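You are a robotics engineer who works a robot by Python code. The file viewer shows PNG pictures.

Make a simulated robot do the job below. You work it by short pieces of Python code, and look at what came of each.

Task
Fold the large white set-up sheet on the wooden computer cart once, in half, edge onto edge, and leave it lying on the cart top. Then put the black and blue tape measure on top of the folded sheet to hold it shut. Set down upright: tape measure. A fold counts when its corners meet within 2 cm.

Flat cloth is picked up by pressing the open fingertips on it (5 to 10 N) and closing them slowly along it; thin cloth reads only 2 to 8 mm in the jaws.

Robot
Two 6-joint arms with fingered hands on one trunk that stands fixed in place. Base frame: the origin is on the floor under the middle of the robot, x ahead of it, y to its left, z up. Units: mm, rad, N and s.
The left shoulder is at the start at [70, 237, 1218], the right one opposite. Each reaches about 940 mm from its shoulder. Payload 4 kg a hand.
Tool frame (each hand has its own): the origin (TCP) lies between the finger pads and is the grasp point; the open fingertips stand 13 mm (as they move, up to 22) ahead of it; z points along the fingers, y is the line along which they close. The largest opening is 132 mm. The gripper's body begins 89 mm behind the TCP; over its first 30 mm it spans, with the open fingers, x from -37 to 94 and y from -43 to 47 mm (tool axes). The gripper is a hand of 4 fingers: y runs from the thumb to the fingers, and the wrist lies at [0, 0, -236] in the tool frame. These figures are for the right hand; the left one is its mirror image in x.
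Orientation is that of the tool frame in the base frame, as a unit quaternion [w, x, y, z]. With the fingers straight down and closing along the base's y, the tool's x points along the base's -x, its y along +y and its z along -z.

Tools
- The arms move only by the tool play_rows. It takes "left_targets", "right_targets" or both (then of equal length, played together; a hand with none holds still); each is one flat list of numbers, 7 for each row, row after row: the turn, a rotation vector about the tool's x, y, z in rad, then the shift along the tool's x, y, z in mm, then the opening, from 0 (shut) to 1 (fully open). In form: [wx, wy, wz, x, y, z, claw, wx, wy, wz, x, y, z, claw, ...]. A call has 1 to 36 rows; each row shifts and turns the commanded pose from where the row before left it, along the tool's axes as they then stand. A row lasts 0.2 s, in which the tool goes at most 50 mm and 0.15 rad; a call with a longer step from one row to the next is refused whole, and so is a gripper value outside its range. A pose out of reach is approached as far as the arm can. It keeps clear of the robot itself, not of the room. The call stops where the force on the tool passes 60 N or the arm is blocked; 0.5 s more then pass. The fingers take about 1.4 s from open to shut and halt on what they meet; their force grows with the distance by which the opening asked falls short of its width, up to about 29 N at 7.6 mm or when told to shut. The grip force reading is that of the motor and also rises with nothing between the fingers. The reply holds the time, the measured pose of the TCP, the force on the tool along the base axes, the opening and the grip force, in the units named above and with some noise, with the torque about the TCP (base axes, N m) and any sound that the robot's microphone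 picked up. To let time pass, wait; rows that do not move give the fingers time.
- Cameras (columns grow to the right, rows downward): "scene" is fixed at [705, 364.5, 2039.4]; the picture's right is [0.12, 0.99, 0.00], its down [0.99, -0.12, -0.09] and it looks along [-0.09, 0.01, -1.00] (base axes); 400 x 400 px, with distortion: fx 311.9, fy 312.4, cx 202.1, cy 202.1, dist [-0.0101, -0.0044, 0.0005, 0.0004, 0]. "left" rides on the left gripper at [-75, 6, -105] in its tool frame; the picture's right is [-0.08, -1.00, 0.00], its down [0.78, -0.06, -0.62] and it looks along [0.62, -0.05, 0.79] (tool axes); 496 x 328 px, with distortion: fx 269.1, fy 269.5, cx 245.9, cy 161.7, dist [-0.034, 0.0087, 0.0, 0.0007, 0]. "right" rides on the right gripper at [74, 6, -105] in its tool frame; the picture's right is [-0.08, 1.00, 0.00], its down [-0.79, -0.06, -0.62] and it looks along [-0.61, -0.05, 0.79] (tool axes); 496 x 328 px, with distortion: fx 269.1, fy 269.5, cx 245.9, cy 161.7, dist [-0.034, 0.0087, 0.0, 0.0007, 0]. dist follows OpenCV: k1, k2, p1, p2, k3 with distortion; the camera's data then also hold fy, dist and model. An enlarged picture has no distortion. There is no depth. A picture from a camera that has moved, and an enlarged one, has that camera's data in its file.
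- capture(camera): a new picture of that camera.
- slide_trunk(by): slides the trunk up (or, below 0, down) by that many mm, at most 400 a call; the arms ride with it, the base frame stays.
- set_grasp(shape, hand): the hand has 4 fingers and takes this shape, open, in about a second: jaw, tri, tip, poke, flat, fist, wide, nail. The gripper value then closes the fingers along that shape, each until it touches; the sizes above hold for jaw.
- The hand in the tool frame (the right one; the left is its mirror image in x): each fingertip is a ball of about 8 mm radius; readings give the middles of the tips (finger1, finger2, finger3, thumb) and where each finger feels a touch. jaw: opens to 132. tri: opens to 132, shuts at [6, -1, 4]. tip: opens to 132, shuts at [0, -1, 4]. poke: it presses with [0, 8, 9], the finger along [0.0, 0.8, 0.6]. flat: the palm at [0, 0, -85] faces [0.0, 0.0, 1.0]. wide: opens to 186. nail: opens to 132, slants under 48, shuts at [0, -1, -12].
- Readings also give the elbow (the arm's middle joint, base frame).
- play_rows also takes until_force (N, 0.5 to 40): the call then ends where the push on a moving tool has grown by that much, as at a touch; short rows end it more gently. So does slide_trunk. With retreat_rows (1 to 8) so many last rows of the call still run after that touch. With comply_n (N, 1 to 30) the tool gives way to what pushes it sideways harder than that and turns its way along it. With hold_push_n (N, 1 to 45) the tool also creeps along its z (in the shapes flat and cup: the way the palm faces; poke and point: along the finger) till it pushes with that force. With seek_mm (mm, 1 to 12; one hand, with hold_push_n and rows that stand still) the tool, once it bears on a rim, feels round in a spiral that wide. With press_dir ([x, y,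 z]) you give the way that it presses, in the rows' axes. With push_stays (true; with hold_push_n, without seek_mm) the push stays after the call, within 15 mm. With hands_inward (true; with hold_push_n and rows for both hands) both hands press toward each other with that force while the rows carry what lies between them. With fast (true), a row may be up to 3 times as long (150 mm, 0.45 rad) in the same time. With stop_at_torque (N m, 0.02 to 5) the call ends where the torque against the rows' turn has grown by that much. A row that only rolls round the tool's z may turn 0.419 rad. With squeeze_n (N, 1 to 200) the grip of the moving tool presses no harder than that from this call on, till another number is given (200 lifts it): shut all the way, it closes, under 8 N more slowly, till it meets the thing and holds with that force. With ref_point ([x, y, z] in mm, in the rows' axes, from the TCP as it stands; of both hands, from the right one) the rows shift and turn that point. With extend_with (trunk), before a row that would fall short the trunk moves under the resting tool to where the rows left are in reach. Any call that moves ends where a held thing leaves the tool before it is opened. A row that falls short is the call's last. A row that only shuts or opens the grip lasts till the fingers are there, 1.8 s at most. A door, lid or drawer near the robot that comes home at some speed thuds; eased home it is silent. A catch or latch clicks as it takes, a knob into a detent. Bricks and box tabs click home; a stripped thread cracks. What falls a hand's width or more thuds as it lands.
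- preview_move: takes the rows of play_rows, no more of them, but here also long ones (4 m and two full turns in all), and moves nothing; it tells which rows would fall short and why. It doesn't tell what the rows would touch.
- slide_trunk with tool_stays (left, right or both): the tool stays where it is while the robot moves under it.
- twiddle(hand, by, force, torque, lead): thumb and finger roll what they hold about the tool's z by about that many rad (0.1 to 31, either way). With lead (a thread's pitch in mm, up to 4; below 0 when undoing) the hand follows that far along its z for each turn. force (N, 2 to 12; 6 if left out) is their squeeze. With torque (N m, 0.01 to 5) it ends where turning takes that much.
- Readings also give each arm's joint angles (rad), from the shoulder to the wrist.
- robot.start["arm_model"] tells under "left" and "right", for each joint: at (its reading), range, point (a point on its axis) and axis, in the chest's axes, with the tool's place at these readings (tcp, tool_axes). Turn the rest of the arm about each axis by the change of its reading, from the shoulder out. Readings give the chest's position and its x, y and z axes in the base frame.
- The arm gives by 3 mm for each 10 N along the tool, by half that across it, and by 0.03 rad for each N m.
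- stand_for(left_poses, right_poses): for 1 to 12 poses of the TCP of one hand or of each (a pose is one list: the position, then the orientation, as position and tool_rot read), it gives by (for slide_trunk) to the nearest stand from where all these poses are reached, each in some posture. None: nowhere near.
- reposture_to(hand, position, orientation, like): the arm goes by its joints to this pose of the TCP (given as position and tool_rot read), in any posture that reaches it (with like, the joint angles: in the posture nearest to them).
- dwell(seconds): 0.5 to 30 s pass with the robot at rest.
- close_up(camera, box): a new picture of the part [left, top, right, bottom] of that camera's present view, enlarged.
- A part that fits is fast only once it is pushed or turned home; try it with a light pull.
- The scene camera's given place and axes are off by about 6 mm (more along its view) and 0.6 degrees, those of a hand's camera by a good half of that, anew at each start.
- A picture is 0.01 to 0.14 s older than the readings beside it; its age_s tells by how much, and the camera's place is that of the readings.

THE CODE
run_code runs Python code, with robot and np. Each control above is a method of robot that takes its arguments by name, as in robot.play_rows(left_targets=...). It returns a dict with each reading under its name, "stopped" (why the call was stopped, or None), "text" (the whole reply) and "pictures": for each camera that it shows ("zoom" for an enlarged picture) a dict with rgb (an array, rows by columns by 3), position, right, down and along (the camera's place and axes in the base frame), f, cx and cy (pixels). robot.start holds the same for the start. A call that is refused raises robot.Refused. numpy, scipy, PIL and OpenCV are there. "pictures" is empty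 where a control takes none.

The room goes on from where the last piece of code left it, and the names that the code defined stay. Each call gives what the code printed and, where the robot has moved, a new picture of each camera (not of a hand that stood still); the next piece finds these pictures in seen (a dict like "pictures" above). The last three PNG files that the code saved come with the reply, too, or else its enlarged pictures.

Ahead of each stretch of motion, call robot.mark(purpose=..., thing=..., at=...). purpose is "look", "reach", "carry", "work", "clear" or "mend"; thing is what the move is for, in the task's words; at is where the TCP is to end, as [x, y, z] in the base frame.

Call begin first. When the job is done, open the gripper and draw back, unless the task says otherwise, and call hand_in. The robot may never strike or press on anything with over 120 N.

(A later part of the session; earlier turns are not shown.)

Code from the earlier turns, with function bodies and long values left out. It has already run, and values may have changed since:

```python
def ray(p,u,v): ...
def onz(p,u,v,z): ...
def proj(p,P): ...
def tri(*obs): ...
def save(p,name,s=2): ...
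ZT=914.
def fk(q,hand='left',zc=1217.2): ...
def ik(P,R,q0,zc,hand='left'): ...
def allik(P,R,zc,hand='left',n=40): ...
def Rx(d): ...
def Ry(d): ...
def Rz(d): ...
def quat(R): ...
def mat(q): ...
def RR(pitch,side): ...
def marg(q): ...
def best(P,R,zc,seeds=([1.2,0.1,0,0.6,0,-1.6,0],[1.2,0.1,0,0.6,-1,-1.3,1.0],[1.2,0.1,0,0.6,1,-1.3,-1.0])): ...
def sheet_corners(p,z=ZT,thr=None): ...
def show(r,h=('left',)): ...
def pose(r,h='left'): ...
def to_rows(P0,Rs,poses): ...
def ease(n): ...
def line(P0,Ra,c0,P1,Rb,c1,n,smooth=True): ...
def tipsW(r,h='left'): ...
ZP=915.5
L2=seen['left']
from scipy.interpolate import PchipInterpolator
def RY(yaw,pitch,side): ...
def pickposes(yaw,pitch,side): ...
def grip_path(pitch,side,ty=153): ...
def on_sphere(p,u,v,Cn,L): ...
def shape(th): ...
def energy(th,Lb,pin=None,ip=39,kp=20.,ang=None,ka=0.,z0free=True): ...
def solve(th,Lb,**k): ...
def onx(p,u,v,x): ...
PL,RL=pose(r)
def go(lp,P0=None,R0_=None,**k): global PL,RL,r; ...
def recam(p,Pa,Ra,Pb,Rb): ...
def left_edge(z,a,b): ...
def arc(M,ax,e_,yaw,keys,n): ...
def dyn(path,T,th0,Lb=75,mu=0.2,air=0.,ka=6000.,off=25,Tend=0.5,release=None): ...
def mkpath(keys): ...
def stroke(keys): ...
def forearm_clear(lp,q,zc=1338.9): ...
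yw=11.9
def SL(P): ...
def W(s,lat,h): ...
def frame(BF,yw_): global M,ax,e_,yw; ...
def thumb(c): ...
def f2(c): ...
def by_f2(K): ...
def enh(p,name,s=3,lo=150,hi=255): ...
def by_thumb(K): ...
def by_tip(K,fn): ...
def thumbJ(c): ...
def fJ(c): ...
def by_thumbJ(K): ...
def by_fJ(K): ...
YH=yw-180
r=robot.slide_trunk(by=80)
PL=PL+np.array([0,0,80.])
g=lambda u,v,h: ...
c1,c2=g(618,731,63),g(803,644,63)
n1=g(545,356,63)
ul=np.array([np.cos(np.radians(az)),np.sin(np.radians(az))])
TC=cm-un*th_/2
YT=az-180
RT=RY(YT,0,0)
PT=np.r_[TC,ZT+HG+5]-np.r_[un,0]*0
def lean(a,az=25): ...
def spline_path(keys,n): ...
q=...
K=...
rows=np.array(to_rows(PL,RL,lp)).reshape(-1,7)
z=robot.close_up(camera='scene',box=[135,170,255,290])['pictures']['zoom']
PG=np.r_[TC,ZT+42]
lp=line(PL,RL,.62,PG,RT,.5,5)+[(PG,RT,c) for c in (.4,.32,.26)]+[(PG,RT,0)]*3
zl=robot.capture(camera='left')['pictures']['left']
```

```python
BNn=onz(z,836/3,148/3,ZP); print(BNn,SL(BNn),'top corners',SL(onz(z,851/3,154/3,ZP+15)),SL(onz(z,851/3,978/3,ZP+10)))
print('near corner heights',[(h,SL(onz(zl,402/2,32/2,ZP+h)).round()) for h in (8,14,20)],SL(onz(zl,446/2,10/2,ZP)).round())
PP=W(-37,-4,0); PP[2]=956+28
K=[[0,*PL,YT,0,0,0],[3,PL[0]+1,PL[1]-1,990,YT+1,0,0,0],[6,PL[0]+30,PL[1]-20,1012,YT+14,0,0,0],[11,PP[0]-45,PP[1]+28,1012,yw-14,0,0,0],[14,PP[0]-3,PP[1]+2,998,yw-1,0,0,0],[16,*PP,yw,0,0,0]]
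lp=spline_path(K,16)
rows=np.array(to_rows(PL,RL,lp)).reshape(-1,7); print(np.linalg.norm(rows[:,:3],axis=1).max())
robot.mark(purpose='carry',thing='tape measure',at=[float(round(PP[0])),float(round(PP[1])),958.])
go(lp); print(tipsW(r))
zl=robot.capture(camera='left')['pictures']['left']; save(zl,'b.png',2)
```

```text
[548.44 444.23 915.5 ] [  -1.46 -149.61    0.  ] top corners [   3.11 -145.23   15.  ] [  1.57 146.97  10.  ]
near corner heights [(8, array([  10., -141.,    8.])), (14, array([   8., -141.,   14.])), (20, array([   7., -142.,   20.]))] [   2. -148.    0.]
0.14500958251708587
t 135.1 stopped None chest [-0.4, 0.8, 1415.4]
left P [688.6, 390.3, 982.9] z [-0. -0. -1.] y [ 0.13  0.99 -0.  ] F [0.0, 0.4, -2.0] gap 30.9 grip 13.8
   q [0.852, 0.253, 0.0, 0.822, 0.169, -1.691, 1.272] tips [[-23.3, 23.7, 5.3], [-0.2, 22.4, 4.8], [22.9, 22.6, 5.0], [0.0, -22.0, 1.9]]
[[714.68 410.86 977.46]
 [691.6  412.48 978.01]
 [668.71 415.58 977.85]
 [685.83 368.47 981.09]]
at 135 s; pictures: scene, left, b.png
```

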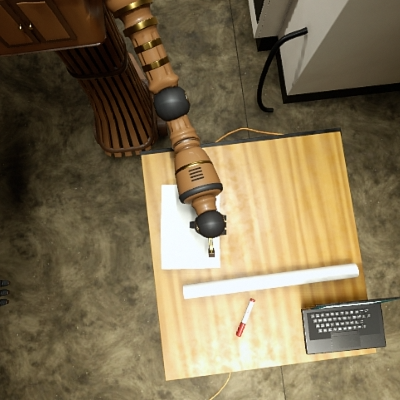

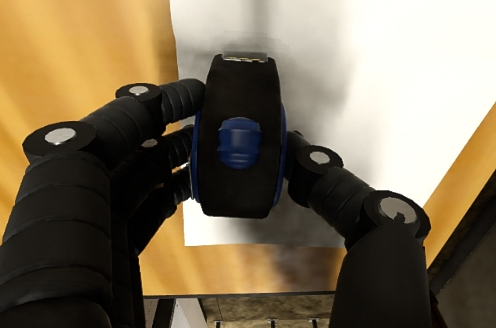

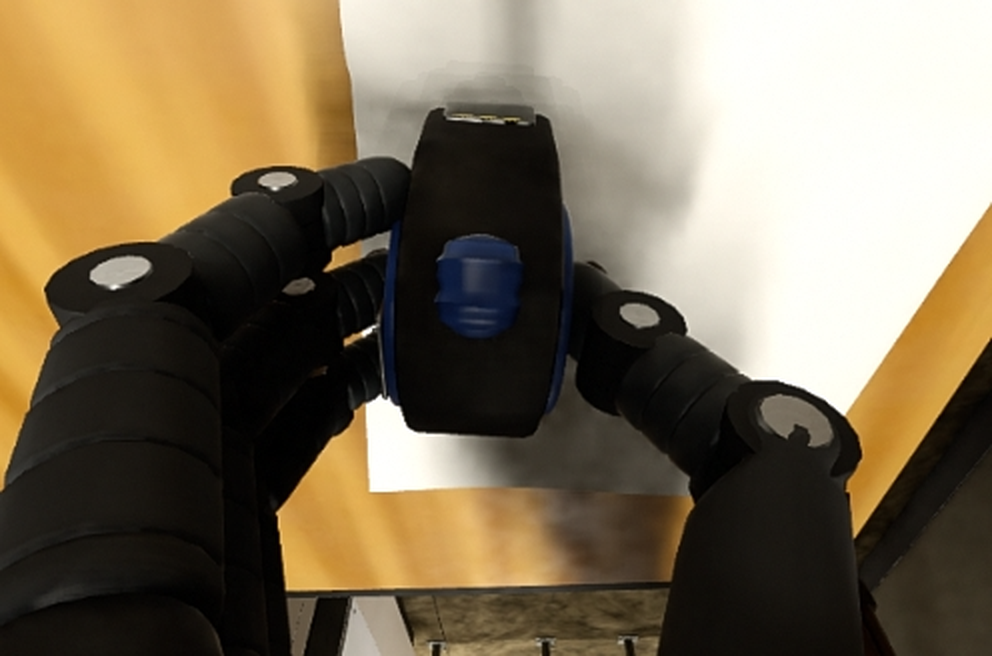

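```python
P1=PL+[0,0,-18]; P2=PL+[0,0,-33]
lp=line(PL,RL,0,P1,RL,0,4,False)+line(P1,RL,0,P2,RL,0,10,False)
go(lp,until_force=4.5); print(r['text'][-330:])
zl=robot.capture(camera='left')['pictures']['left']; save(zl,'b.png',2)
z=robot.close_up(camera='scene',box=[135,170,255,290])['pictures']['zoom']; save(z,'a.png',3)
```

```text
t 138.4 stopped stopped in row 14 (left hand): the force on the tool changed by as much as was asked; the commanded pose now lies on the row's line, as far along as the tool got chest [-1.0, 0.7, 1415.4]
left P [687.6, 390.8, 955.7] z [-0. -0. -1.] y [ 0.13  0.99 -0.  ] F [0.9, -0.7, -0.1] gap 30.6 grip 13.9
   q [0.853, 0.246, 0.0, 0.74, 0.164, -1.609, 1.264] tips [[-23.3, 23.7, 5.3], [0.1, 21.7, 4.8], [23.0, 21.6, 3.7], [0.2, -23.7, 2.5]]
, -1.745]
trunk travel left (down, up): [-899.0, 41.0]
chest position: [-1.0, 0.7, 1415.4]
chest axes: [[1.0, -0.0001, -0.0005], [0.0001, 1.0, 0.0], [0.0005, 0.0, 1.0]]
stopped in row 14 (left hand): the force on the tool changed by as much as was asked; the commanded pose now lies on the row's line, as far along as the tool got
at 139 s; pictures: scene, left, b.png, a.png
```

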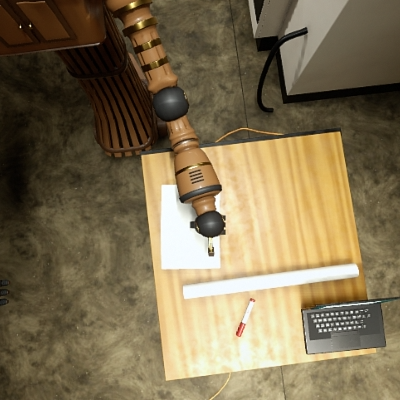

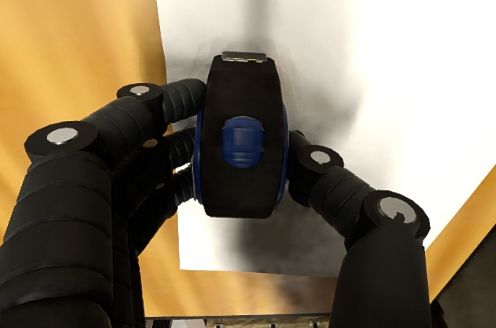

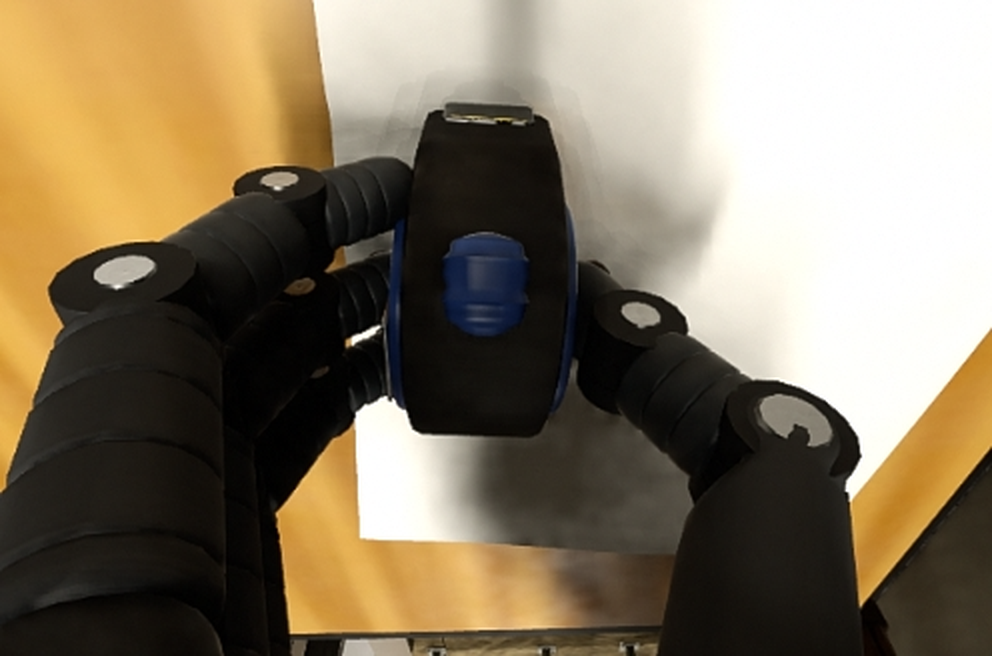

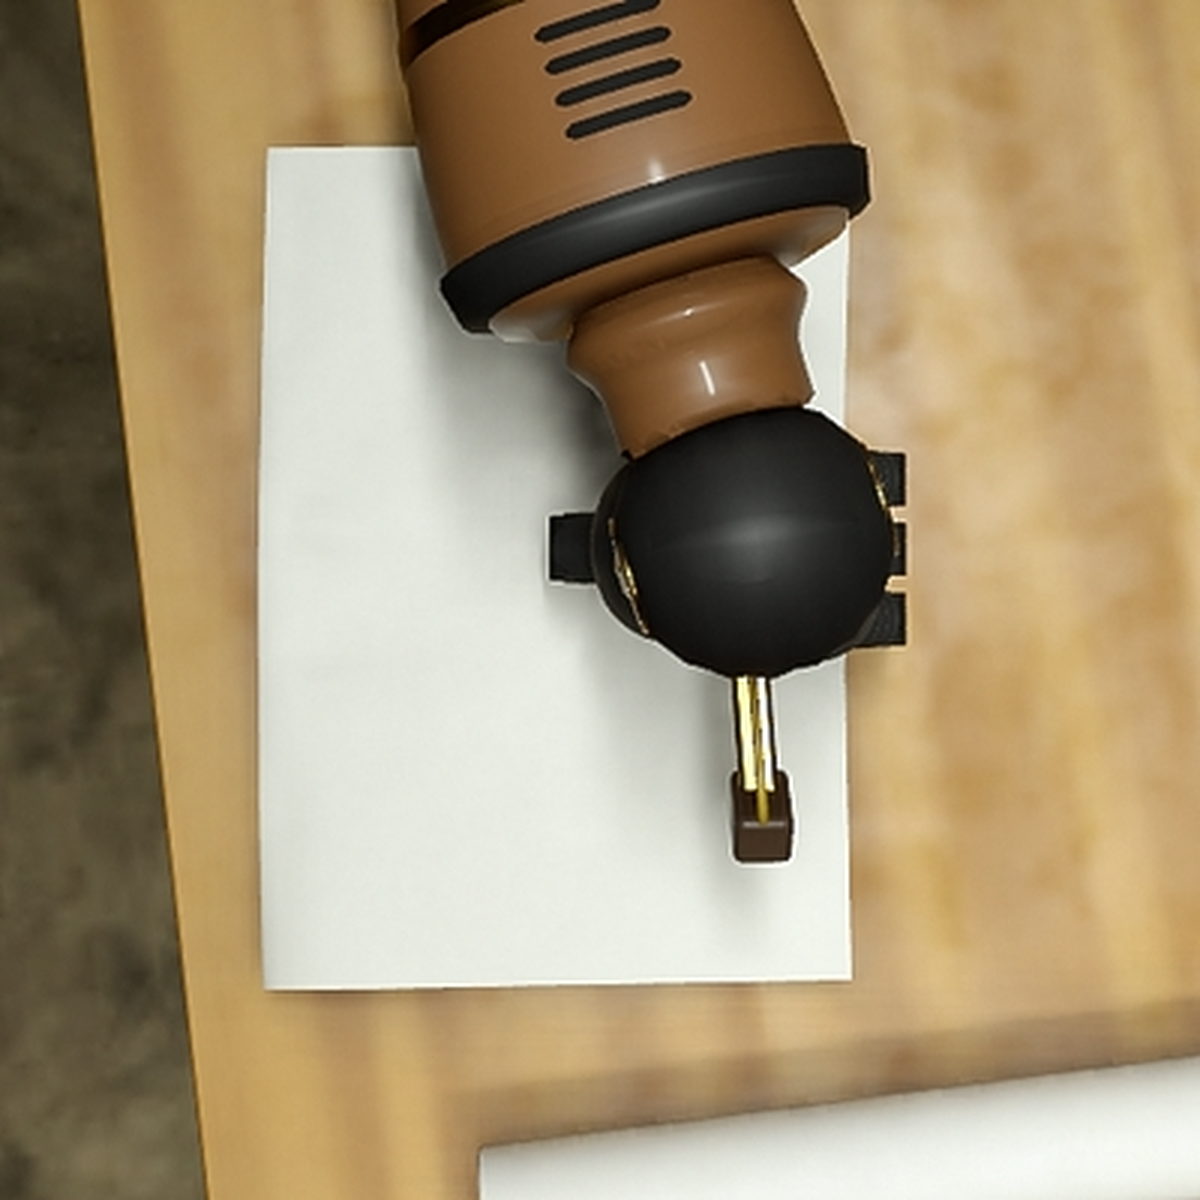

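```python
for h in (0,4,8,12,16,20): print(h,SL(onz(zl,360/2,539/2,ZP+h)).round(1),SL(onz(zl,675/2,554/2,ZP+h)).round(1))
zc=robot.close_up(camera='left',box=[150,225,270,305])['pictures']['zoom']; save(zc,'a.png',2)
```

```text
0 [  14.8 -187.3    0. ] [-149.2 -190.9    0. ]
4 [  13.4 -180.2    4. ] [-146.  -183.7    4. ]
8 [  12.1 -173.1    8. ] [-142.8 -176.5    8. ]
12 [  10.8 -166.    12. ] [-139.7 -169.3   12. ]
16 [   9.5 -158.9   16. ] [-136.5 -162.1   16. ]
20 [   8.2 -151.8   20. ] [-133.3 -155.    20. ]
at 139 s; pictures: a.png
```

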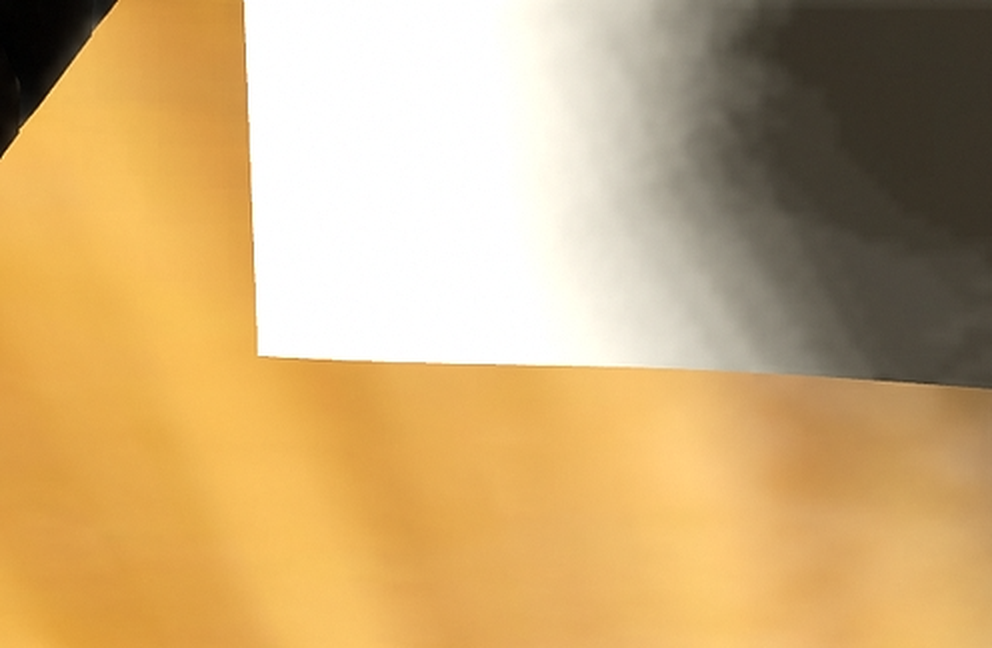

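```python
Pn,Rn=pose(r)
zl_prev=recam(zl,Pn,Rn,np.array([688.6,390.3,982.9]),Rn)
print('hover: corner',[(h,SL(onz(zl_prev,370/2,492/2,ZP+h)).round()) for h in (10,15,20,25)])
print('two-view corner',SL(tri((zl_prev,370/2,492/2),(zl,360/2,539/2))[0]))
for nm,cam,pts in [('now',zl,[(314,0),(330,110),(334,160),(352,430),(356,480)]),('hover',zl_prev,[(339,0),(352,80),(357,160),(365,410)])]:
    for uv in pts: print(nm,uv,[SL(onz(cam,uv[0]/2,uv[1]/2,ZP+h))[:2].round() for h in (0,10,20)])
print('fold silhouette',[[SL(onz(zl,u/2,v/2,ZP+h))[:2].round() for h in (5,15,25)] for u,v in [(850,490),(990,330)]])
print('calib flat corner t=19',onz(L2,279,269,ZP))
zc=robot.close_up(camera='left',box=[140,0,400,172])['pictures']['zoom']; save(zc,'a.png',2)
z2=robot.close_up(camera='scene',box=[196,240,232,276])['pictures']['zoom']; save(z2,'b.png',2)
```

```text
hover: corner [(10, array([  11., -171.,   10.])), (15, array([  10., -163.,   15.])), (20, array([   8., -156.,   20.])), (25, array([   7., -148.,   25.]))]
two-view corner [  12.26 -175.11    6.89]
now (314, 0) [array([ 7., 50.]), array([ 4., 51.]), array([ 2., 53.])]
now (330, 110) [array([ 6., 24.]), array([ 3., 28.]), array([ 1., 31.])]
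now (334, 160) [array([ 6., 11.]), array([ 4., 15.]), array([ 1., 19.])]
now (352, 430) [array([  11., -103.]), array([  8., -91.]), array([  5., -79.])]
now (356, 480) [array([  12., -137.]), array([   9., -123.]), array([   6., -109.])]
hover (339, 0) [array([ 7., 47.]), array([ 5., 49.]), array([ 3., 50.])]
hover (352, 80) [array([ 5., 26.]), array([ 3., 29.]), array([ 1., 32.])]
hover (357, 160) [array([6., 1.]), array([3., 5.]), array([1., 9.])]
hover (365, 410) [array([  12., -120.]), array([   9., -109.]), array([  6., -98.])]
fold silhouette [[array([-209., -123.]), array([-196., -109.]), array([-184.,  -96.])], [array([-213.,  -31.]), array([-200.,  -23.]), array([-187.,  -16.])]]
calib flat corner t=19 [571.93 187.73 915.5 ]
at 139 s; pictures: a.png, b.png
```

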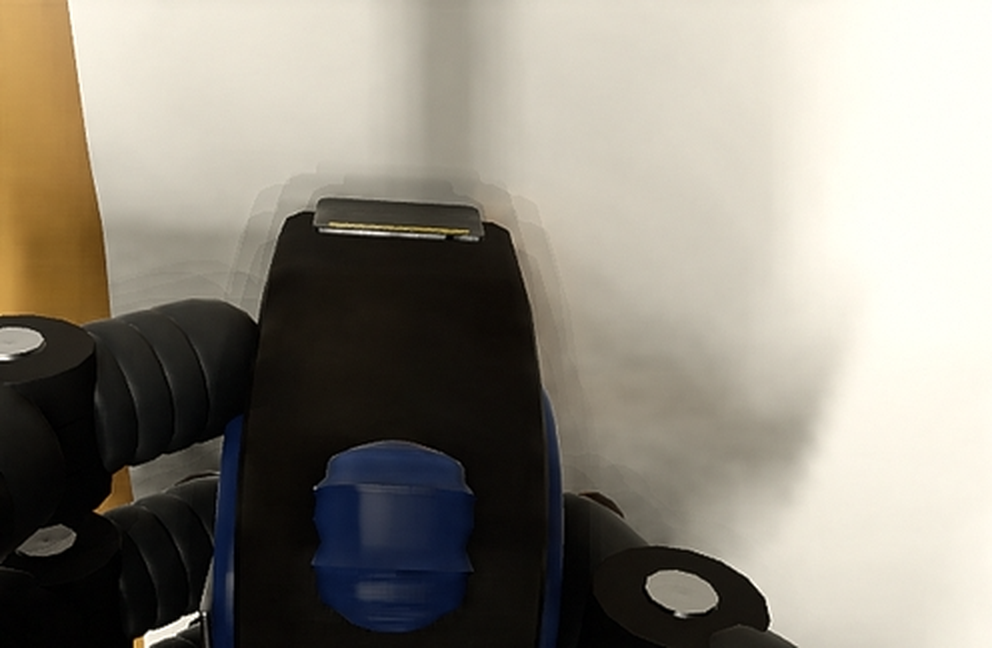

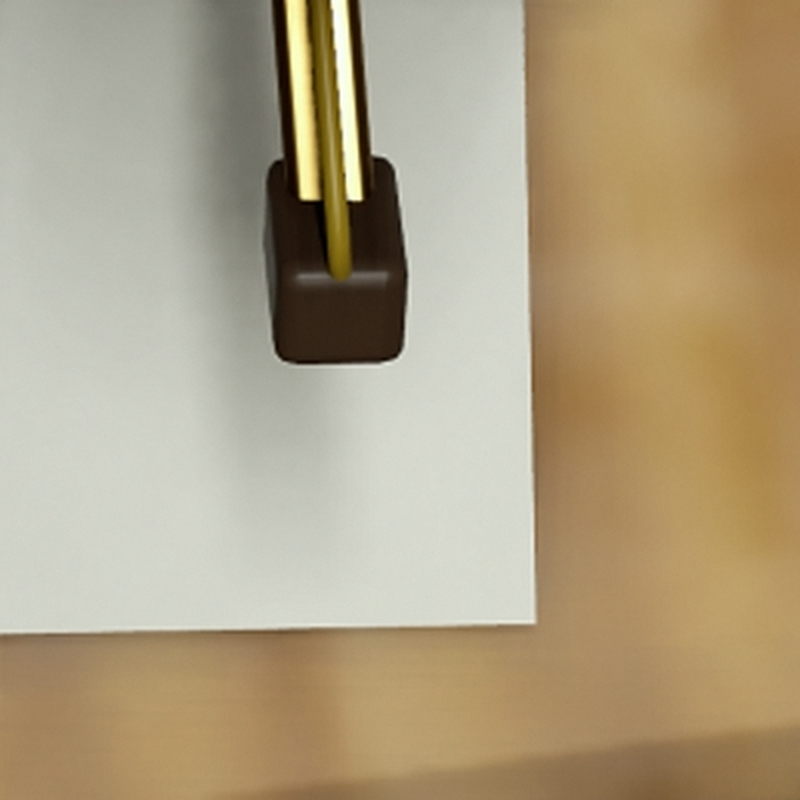

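```python
PL,_=pose(r); RL=RY(yw,0,0)
P2=W(-42,-82,0); P2[2]=955.7
K=[[0,*PL,yw,0,0,0],[3,PL[0]-2,PL[1],PL[2]+30,yw,0,0,0],[6,(PL[0]+P2[0])/2,(PL[1]+P2[1])/2,PL[2]+40,yw,0,0,0],[9,P2[0]+2,P2[1],P2[2]+32,yw,0,0,0],[12,P2[0],P2[1],P2[2]+10,yw,0,0,0]]
robot.mark(purpose='mend',thing='tape measure',at=[float(round(a)) for a in P2])
go(spline_path(K,12))
go(line(PL,RL,0,PL+[0,0,-14],RL,0,9,False),until_force=3.5)
zl=robot.capture(camera='left')['pictures']['left']; save(zl,'b.png',2)
z=robot.close_up(camera='scene',box=[135,170,255,290])['pictures']['zoom']; save(z,'a.png',3)
```

```text
t 141.4 stopped None chest [-0.8, 1.0, 1415.4]
left P [608.9, 394.8, 965.9] z [-0. -0. -1.] y [ 0.13  0.99 -0.  ] F [0.7, -0.7, -1.4] gap 29.6 grip 14.1
   q [0.555, 0.332, 0.0, 1.26, 0.293, -1.833, 1.342] tips [[-23.3, 23.7, 5.3], [0.1, 21.7, 4.8], [23.0, 21.6, 3.7], [0.3, -21.4, 3.3]]
t 143.5 stopped stopped in row 8 (left hand): the force on the tool changed by as much as was asked; the commanded pose now lies on the row's line, as far along as the tool got chest [-0.8, 0.9, 1415.4]
left P [612.5, 395.9, 956.8] z [-0. -0. -1.] y [ 0.13  0.99 -0.  ] F [-0.5, -0.3, -1.0] gap 29.6 grip 14.1
   q [0.557, 0.325, 0.0, 1.23, 0.284, -1.805, 1.335] tips [[-23.3, 23.7, 5.3], [0.1, 21.7, 4.8], [23.0, 21.6, 3.7], [0.3, -21.4, 3.3]]
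at 144 s; pictures: scene, left, b.png, a.png
```

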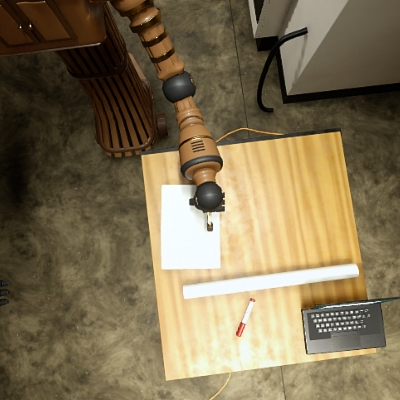

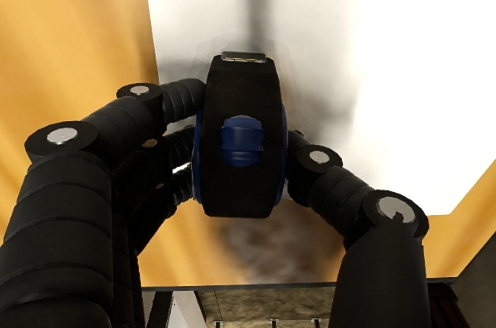

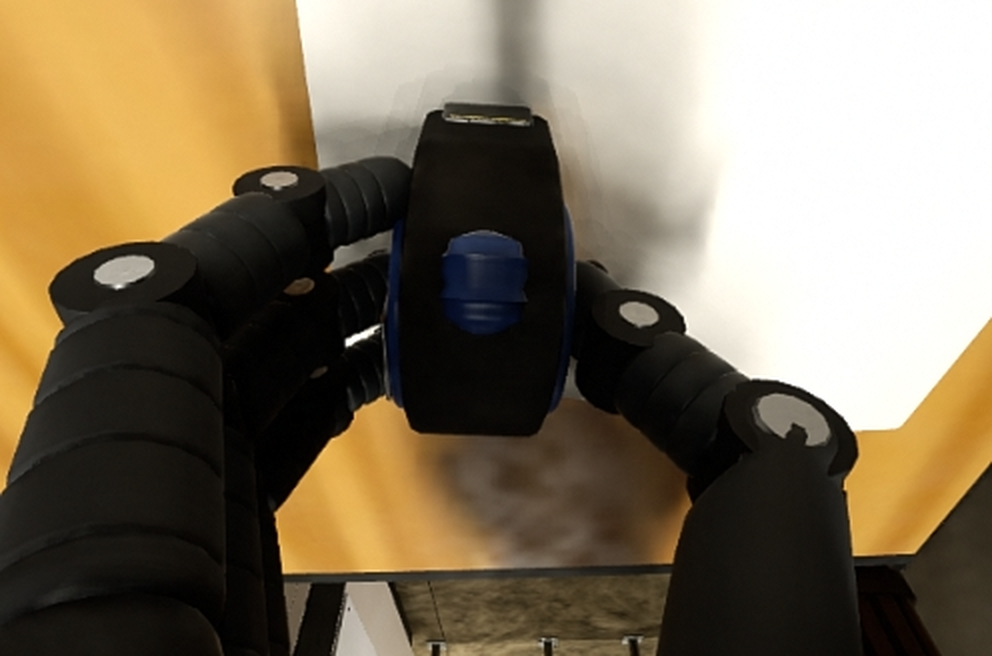

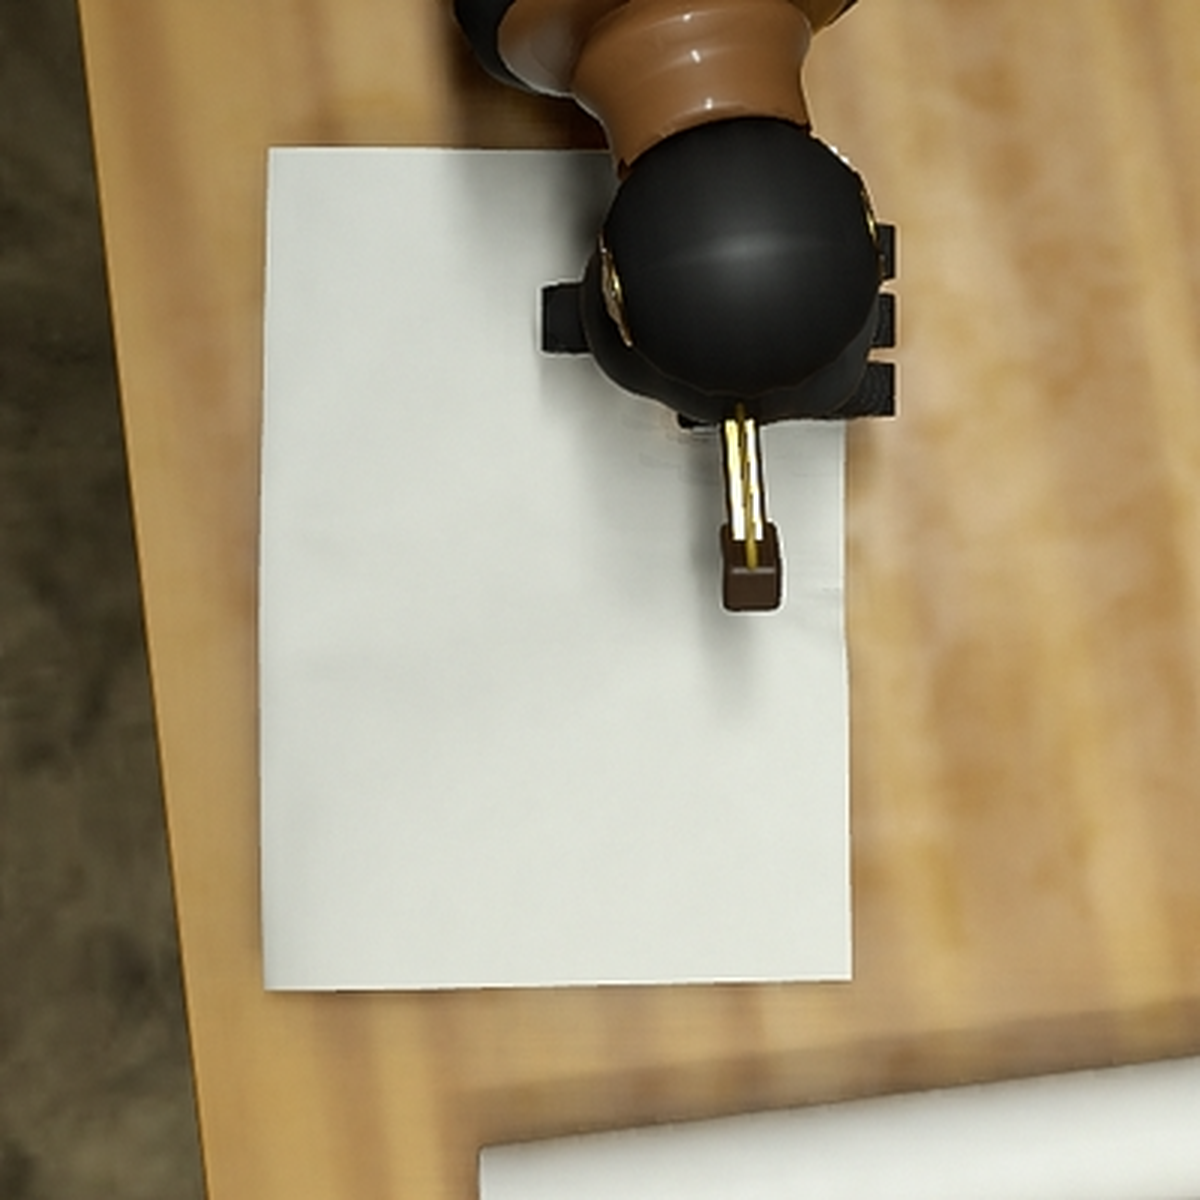

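```python
print(PL,RL)
print(r['text'])
z=robot.close_up(camera='scene',box=[135,170,255,290])
c=robot.capture(camera='left')
from PIL import Image
Image.fromarray(z['pictures']['zoom']['rgb']).save('z0.png')
Image.fromarray(c['pictures']['left']['rgb']).resize((992,656),Image.LANCZOS).save('l0.png')
```

```text
[612.5 395.9 956.8] [[-0.99  0.13 -0.  ]
 [ 0.13  0.99 -0.  ]
 [ 0.   -0.   -1.  ]]
t: 143.5
left_position: [612.5, 395.9, 956.8]
left_tool_rot: [-0.001, 0.063, 0.998, -0.002]
left_wrist_force: [-0.5, -0.3, -1.0]
left_wrist_torque: [-0.02, -0.03, 0.01]
left_finger_gap: 29.6
left_grip_force: 14.1
left_shape: jaw
left_fingertips: [[-23.3, 23.7, 5.3], [0.1, 21.7, 4.8], [23.0, 21.6, 3.7], [0.3, -21.4, 3.3]]
left_touch: [[-22.3, 17.5, 5.1], [-0.2, 16.8, 5.2], [22.8, 16.4, 4.2], [-0.7, -14.8, 3.3]]
left_joint angles: [0.557, 0.325, 0.0, 1.23, 0.284, -1.805, 1.335]
left_elbow: [272.3, 351.1, 1144.4]
right_position: [789.4, -215.6, 1236.6]
right_tool_rot: [0.047, 0.049, 0.996, 0.054]
right_wrist_force: [-0.5, -0.6, 0.0]
right_wrist_torque: [-0.01, 0.01, -0.01]
right_finger_gap: 132.0
right_grip_force: 0.0
right_shape: jaw
right_fingertips: [[22.6, 73.8, 5.3], [0.1, 73.7, 5.6], [-22.7, 73.5, 5.1], [-0.2, -75.0, 3.7]]
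right_joint angles: [1.44, 0.003, 0.0, 0.431, 0.105, -1.77, -1.45]
right_elbow: [427.0, -237.9, 1401.4]
left joints allow a turn about the tool's z of: [4.363, -1.571]
trunk travel left (down, up): [-899.0, 41.0]
chest position: [-0.8, 0.9, 1415.4]
chest axes: [[1.0, -0.0001, -0.0006], [0.0001, 1.0, -0.0002], [0.0006, 0.0002, 1.0]]
stopped in row 8 (left hand): the force on the tool changed by as much as was asked; the commanded pose now lies on the row's line, as far along as the tool got
at 144 s; pictures: z0.png, l0.png
```

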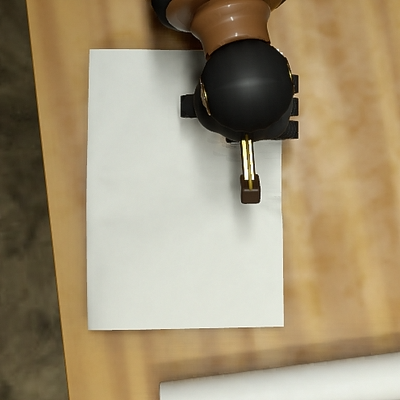

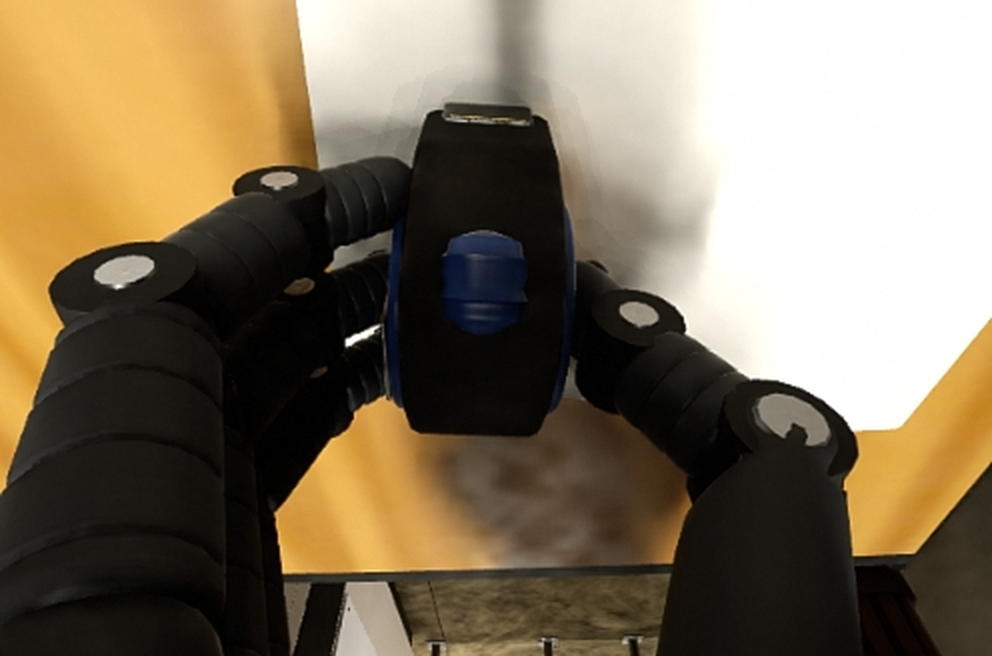

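```python
Pend=np.array([690,560,1070.])
robot.mark(purpose='clear',thing='tape measure',at=Pend.tolist())
P1=PL+np.array([0,0,-0.7])
go([(P1,RL,0.0),(P1,RL,0.56)])
print(r['text'])
```

```text
t 145.1 stopped None chest [-1.1, 0.8, 1415.4]
left P [613.4, 395.5, 957.7] z [-0. -0. -1.] y [ 0.13  0.99 -0.  ] F [-0.5, 0.4, 0.0] gap 72.2 grip 0.1
   q [0.557, 0.325, 0.0, 1.229, 0.284, -1.803, 1.335] tips [[-23.4, 44.0, 5.2], [0.2, 44.2, 5.5], [22.8, 44.8, 4.4], [-0.4, -45.7, 2.9]]
t: 145.1
left_position: [613.4, 395.5, 957.7]
left_tool_rot: [-0.001, 0.063, 0.998, -0.002]
left_wrist_force: [-0.5, 0.4, 0.0]
left_wrist_torque: [0.01, -0.02, 0.01]
left_finger_gap: 72.2
left_grip_force: 0.1
left_shape: jaw
left_fingertips: [[-23.4, 44.0, 5.2], [0.2, 44.2, 5.5], [22.8, 44.8, 4.4], [-0.4, -45.7, 2.9]]
left_joint angles: [0.557, 0.325, 0.0, 1.229, 0.284, -1.803, 1.335]
left_elbow: [272.3, 351.1, 1144.4]
right_position: [788.1, -215.2, 1237.1]
right_tool_rot: [0.047, 0.049, 0.996, 0.054]
right_wrist_force: [0.0, -0.2, -0.1]
right_wrist_torque: [-0.03, -0.03, 0.0]
right_finger_gap: 132.0
right_grip_force: 0.0
right_shape: jaw
right_fingertips: [[22.6, 73.8, 5.3], [0.1, 73.7, 5.6], [-22.7, 73.5, 5.1], [-0.2, -75.0, 3.7]]
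right_joint angles: [1.438, 0.003, 0.0, 0.433, 0.105, -1.77, -1.45]
right_elbow: [427.0, -237.9, 1401.4]
left joints allow a turn about the tool's z of: [4.363, -1.571]
trunk travel left (down, up): [-899.0, 41.0]
chest position: [-1.1, 0.8, 1415.4]
chest axes: [[1.0, -0.0001, -0.0004], [0.0001, 1.0, -0.0001], [0.0004, 0.0001, 1.0]]
at 145 s; pictures: scene, left
```

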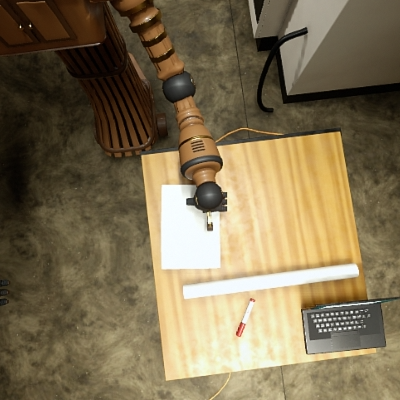

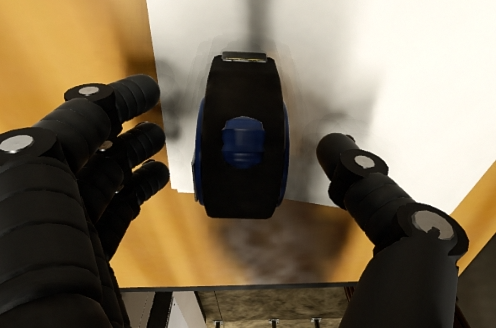

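```python
def tryp(keys,n):
    lp=spline_path(keys,n)
    rows=to_rows(PL,RL,lp)
    A=np.array(rows).reshape(-1,7)
    print(np.linalg.norm(A[:,:3],axis=1).max(),np.linalg.norm(A[:,3:6],axis=1).max())
    print(robot.preview_move(left_targets=rows)['text'][:600])
    return lp
x0,y0,z0=PL
keys=[[0,x0,y0,z0,-7.2,0,0,0.56],[4,x0+1,y0,z0+55,-7.2,0,1,0.6],[7,x0+18,y0+35,z0+88,8,0,5,0.8],[12,668,530,1058,52,0,9,1.0],[15,680,570,1058,66,0,10,1.0]]
lp=tryp(keys,15)
P,R,_=lp[-1]
cam=P+R@np.array([-75,6,-105]); rt=R@np.array([-0.08,-1,0]); dn=R@np.array([.78,-.06,-.62]); al=R@np.array([.62,-.05,.79])
for X in [W(0,-148,0),W(0,148,0),W(-42,-82,70),W(-208,148,0),W(-208,-148,0)]:
    d=X-cam; print(np.round([246+269*(d@rt)/(d@al),162+269*(d@dn)/(d@al)]))
print(cam)
```

```text
0.17664831881895915 23.82972213922446
every row is in reach
left fingertips at the last pose, as now bent (base frame): [[648.0, 610.0, 1051.0], [639.0, 589.0, 1048.0], [630.0, 568.0, 1045.0], [721.0, 552.0, 1060.0]]
[166. 214.]
[404. 152.]
[232. 271.]
[393. 259.]
[215. 305.]
[ 687.77  632.91 1170.55]
at 145 s; pictures: scene
```

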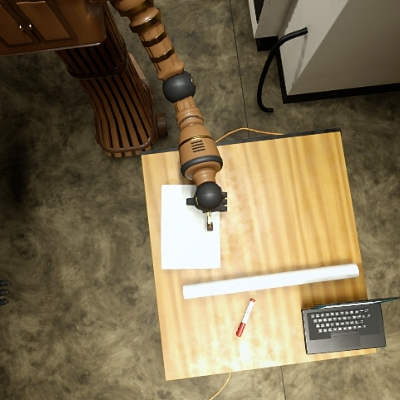

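```python
def pv(lp):
    P,R,_=lp[-1]
    cam=P+R@np.array([-75,6,-105]); rt=R@np.array([-0.08,-1,0]); dn=R@np.array([.78,-.06,-.62]); al=R@np.array([.62,-.05,.79])
    print([np.round([246+269*((X-cam)@rt)/((X-cam)@al),162+269*((X-cam)@dn)/((X-cam)@al)]).tolist() for X in [W(0,-148,0),W(0,148,0),W(-42,-82,70),W(-208,148,0),W(-208,-148,0)]],cam)
for (xe,ye,ze,yy,ll) in [(735,520,1045,72,2),(720,505,1050,75,2),(750,520,1040,70,3)]:
    keys=[[0,x0,y0,z0,-7.2,0,0,0.56],[4,x0+1,y0,z0+55,-7.2,0,0.5,0.58],[7,x0+22,y0+25,z0+78,8,0,1.5,0.6],[14,xe-12,ye-14,ze,yy-11,0,ll,0.6],[17,xe,ye,ze,yy,0,ll,0.6]]
    lp=tryp(keys,17); pv(lp)
```

```text
0.15141355478025473 20.943413718609555
left hand would fall short: row 14, 15, 16, 17 (row 14: the arm is stretched; short by 7.0 mm and 0.052 rad; no clear posture reaches the last pose from here; it does with the tool turned by [-0.157, -0.506, -0.017] rad about the base axes; with extend_with the robot looks for a place from which the rows are in reach)
left fingertips at the last pose, as now bent (base frame): [[699.0, 556.0, 1040.0], [692.0, 534.0, 1039.0], [684.0, 513.0, 1038.0], [778.0, 507.0, 1043.0]]
[[97.0, 172.0], [367.0, 142.0], [151.0, 242.0], [345.0, 255.0], [156.0, 272.0]] [ 749.12  591.62 1151.57]
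0.1617934421115215 16.945924276684572
every row is in reach
left fingertips at the last pose, as now bent (base frame): [[682.0, 539.0, 1045.0], [676.0, 517.0, 1044.0], [670.0, 495.0, 1043.0], [763.0, 494.0, 1049.0]]
[[96.0, 149.0], [375.0, 130.0], [152.0, 222.0], [343.0, 248.0], [150.0, 260.0]] [ 730.27  577.44 1156.46]
0.1445892373640474 23.230650165306006
left hand would fall short: row 13, 14, 15, 16, 17 (row 13: the arm is stretched; short by 6.0 mm and 0.035 rad; no clear posture reaches the last pose from here; it does with the tool turned by [0.227, -0.471, 0.0] rad about the base axes; with extend_with the robot looks for a place from which the rows are in reach)
left fingertips at the last pose, as now bent (base frame): [[715.0, 557.0, 1034.0], [708.0, 536.0, 1033.0], [699.0, 514.0, 1033.0], [792.0, 505.0, 1039.0]]
[[86.0, 184.0], [356.0, 145.0], [140.0, 254.0], [343.0, 259.0], [152.0, 282.0]] [ 764.97  590.18 1147.41]
at 145 s; pictures: scene
```

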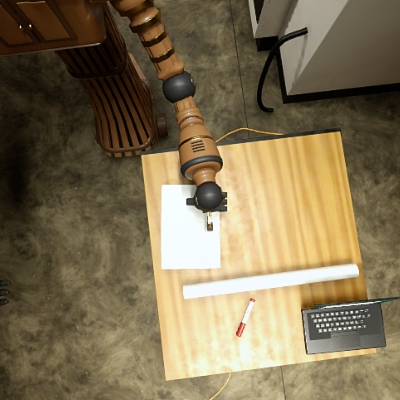

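```python
xe,ye,ze,yy,ll=720,505,1050,75,2
keys=[[0,x0,y0,z0,-7.2,0,0,0.56],[4,x0+1,y0,z0+55,-7.2,0,0.5,0.58],[7,x0+20,y0+22,z0+78,6,0,1.5,0.6],[16,xe-10,ye-11,ze,yy-9,0,ll,0.6],[19,xe,ye,ze,yy,0,ll,0.6]]
lp=tryp(keys,19)
robot.mark(purpose='clear',thing='tape measure',at=[xe,ye,ze])
go(lp)
z=robot.close_up(camera='scene',box=[135,170,255,290]); zs=z['pictures']['zoom']
c=robot.capture(camera='left'); cl=c['pictures']['left']
z2=robot.close_up(camera='left',box=[310,80,430,180]); zl=z2['pictures']['zoom']
save(zs,'z1.png',2); save(cl,'l1.png',2); save(zl,'zl1.png',2)
print(zs['rgb'].shape, zl['rgb'].shape)
```

```text
0.13495513496599915 16.46241482174815
every row is in reach
left fingertips at the last pose, as now bent (base frame): [[682.0, 539.0, 1044.0], [676.0, 517.0, 1044.0], [670.0, 495.0, 1043.0], [763.0, 494.0, 1048.0]]
t 149.3 stopped None chest [0.8, -0.1, 1413.7]
left P [717.8, 502.6, 1049.2] z [ 0.03  0.02 -1.  ] y [-0.96  0.27 -0.03] F [1.0, -0.5, -0.4] gap 77.6 grip 0.1
   q [1.302, 0.384, 0.0, 0.133, 0.098, -1.419, 2.487] tips [[-22.6, 46.7, 4.8], [0.6, 47.3, 5.0], [22.8, 47.5, 4.8], [0.5, -49.0, 3.0]]
(400, 400, 3) (324, 496, 3)
at 149 s; pictures: scene, left, z1.png, l1.png, zl1.png
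```

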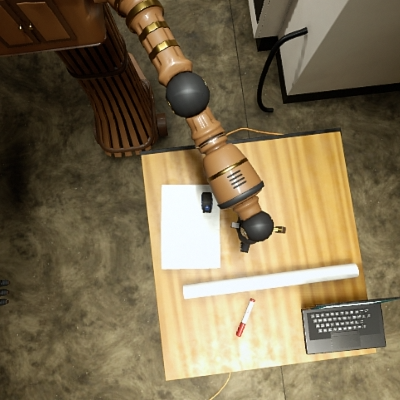

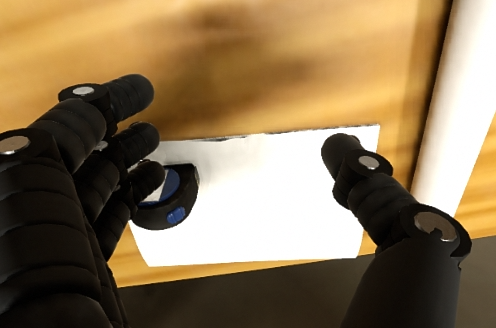

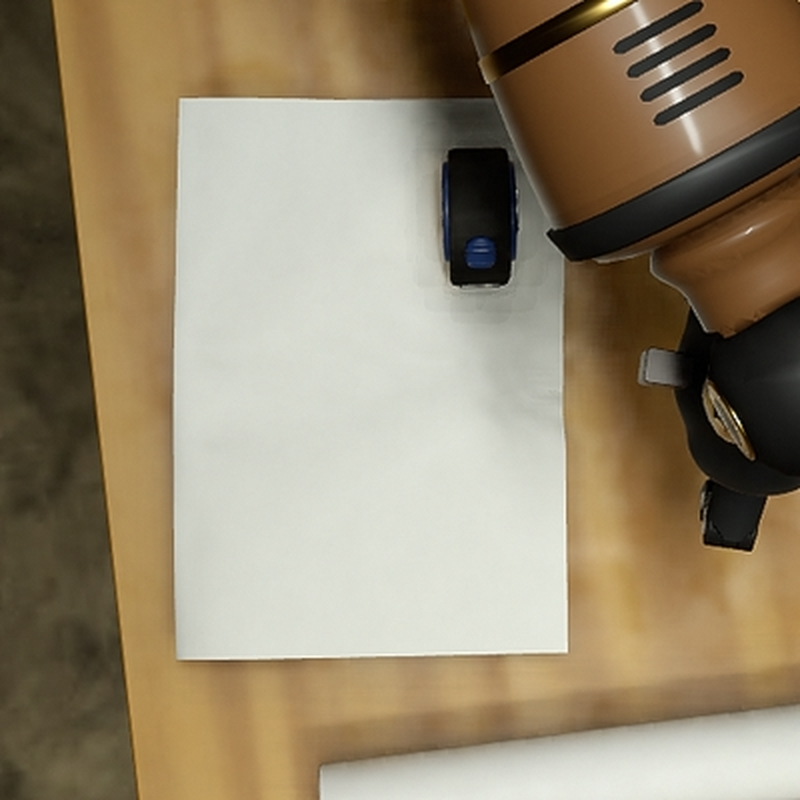

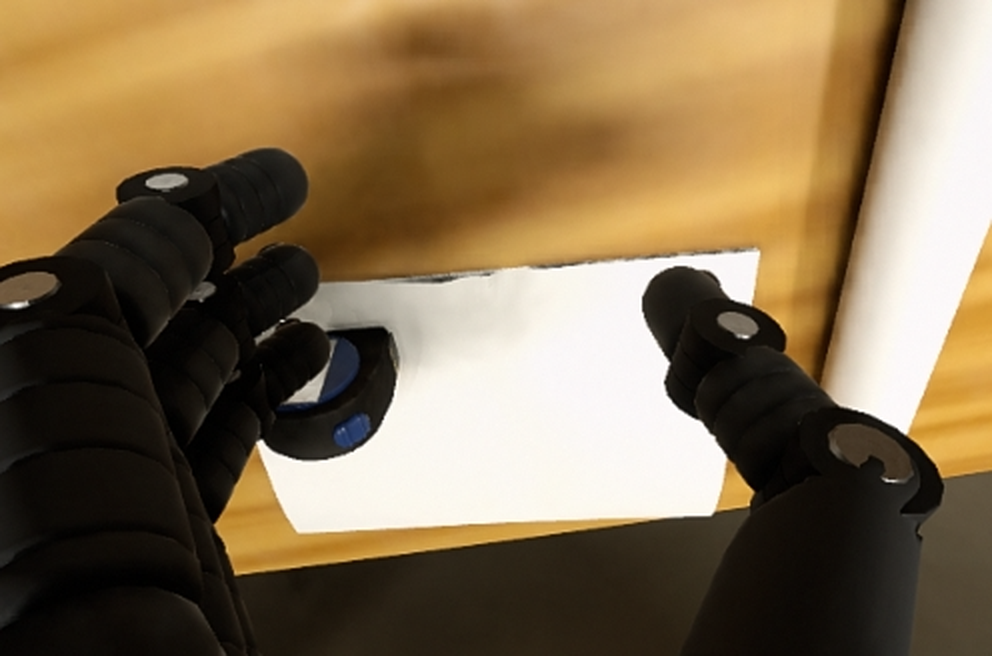

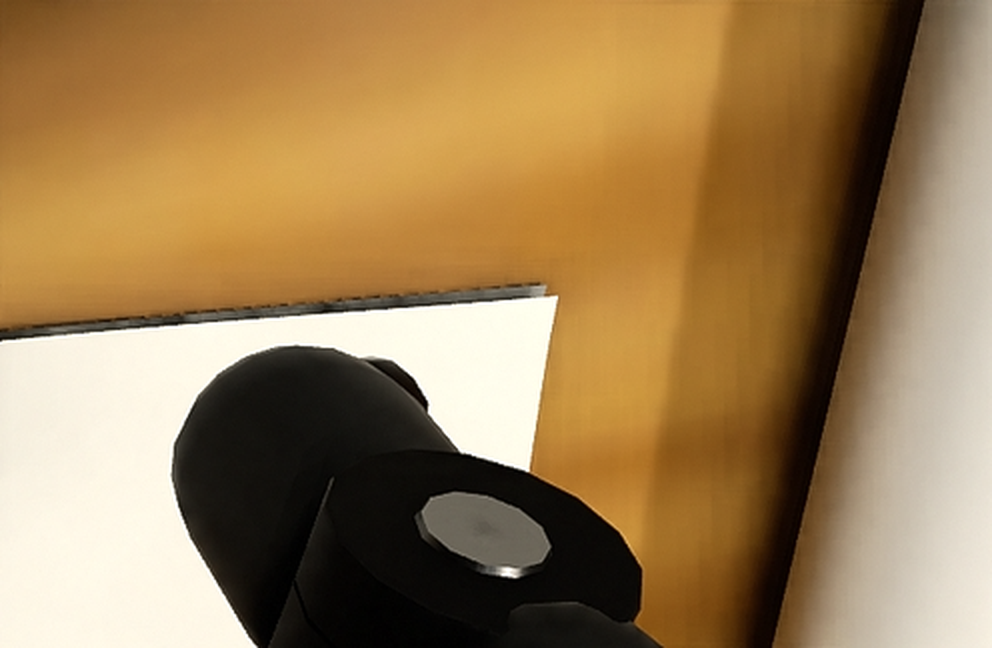

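```python
Xb=onz(zl,546/2,285/2,ZP); print('bottom far',Xb,SL(Xb))
for h in [0,4,8,12,16,20]:
    Xt=onz(zl,558/2,296/2,ZP+h); Xs=onz(zs,568/2,653/2,ZP+h)
    print(h,np.round(Xt,1),np.round(Xs,1),'gap',np.round(np.linalg.norm(Xt-Xb),1), np.round(Xt-Xs,1))
print(tri((zl,558/2,296/2),(zs,568/2,653/2)))
# fold corners as a check on camera bias
print('fold far',tri((cl,712/2,516/2),(zs,177/2,659/2)))
print('fold near',tri((cl,297/2,533/2),(zs,179/2,98/2)))
za=robot.close_up(camera='scene',box=[205,253,235,283])['pictures']['zoom']; save(za,'za.png',2)
zb=robot.close_up(camera='left',box=[140,100,290,200])['pictures']['zoom']; save(zb,'zb.png',2)
```

```text
bottom far [841.73 414.15 915.5 ] [  4.15 145.16   0.  ]
0 [843.9 411.7 915.5] [845.  412.1 915.5] gap 3.3 [-1.2 -0.4  0. ]
4 [841.9 414.3 919.5] [844.5 411.9 919.5] gap 4.0 [-2.6  2.4  0. ]
8 [840.  417.  923.5] [844.  411.7 923.5] gap 8.7 [-4.1  5.3  0. ]
12 [838.  419.7 927.5] [843.5 411.6 927.5] gap 13.8 [-5.5  8.2  0. ]
16 [836.1 422.4 931.5] [843.  411.4 931.5] gap 18.9 [-7. 11.  0.]
20 [834.1 425.1 935.5] [842.5 411.2 935.5] gap 24.1 [-8.4 13.9  0. ]
(array([844.48, 411.8 , 915.4 ]), [0.6, 0.6])
fold far (array([821.25, 208.03, 937.06]), [0.8, 0.8])
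fold near (array([522.21, 241.82, 926.93]), [2.8, 2.8])
at 149 s; pictures: za.png, zb.png
```

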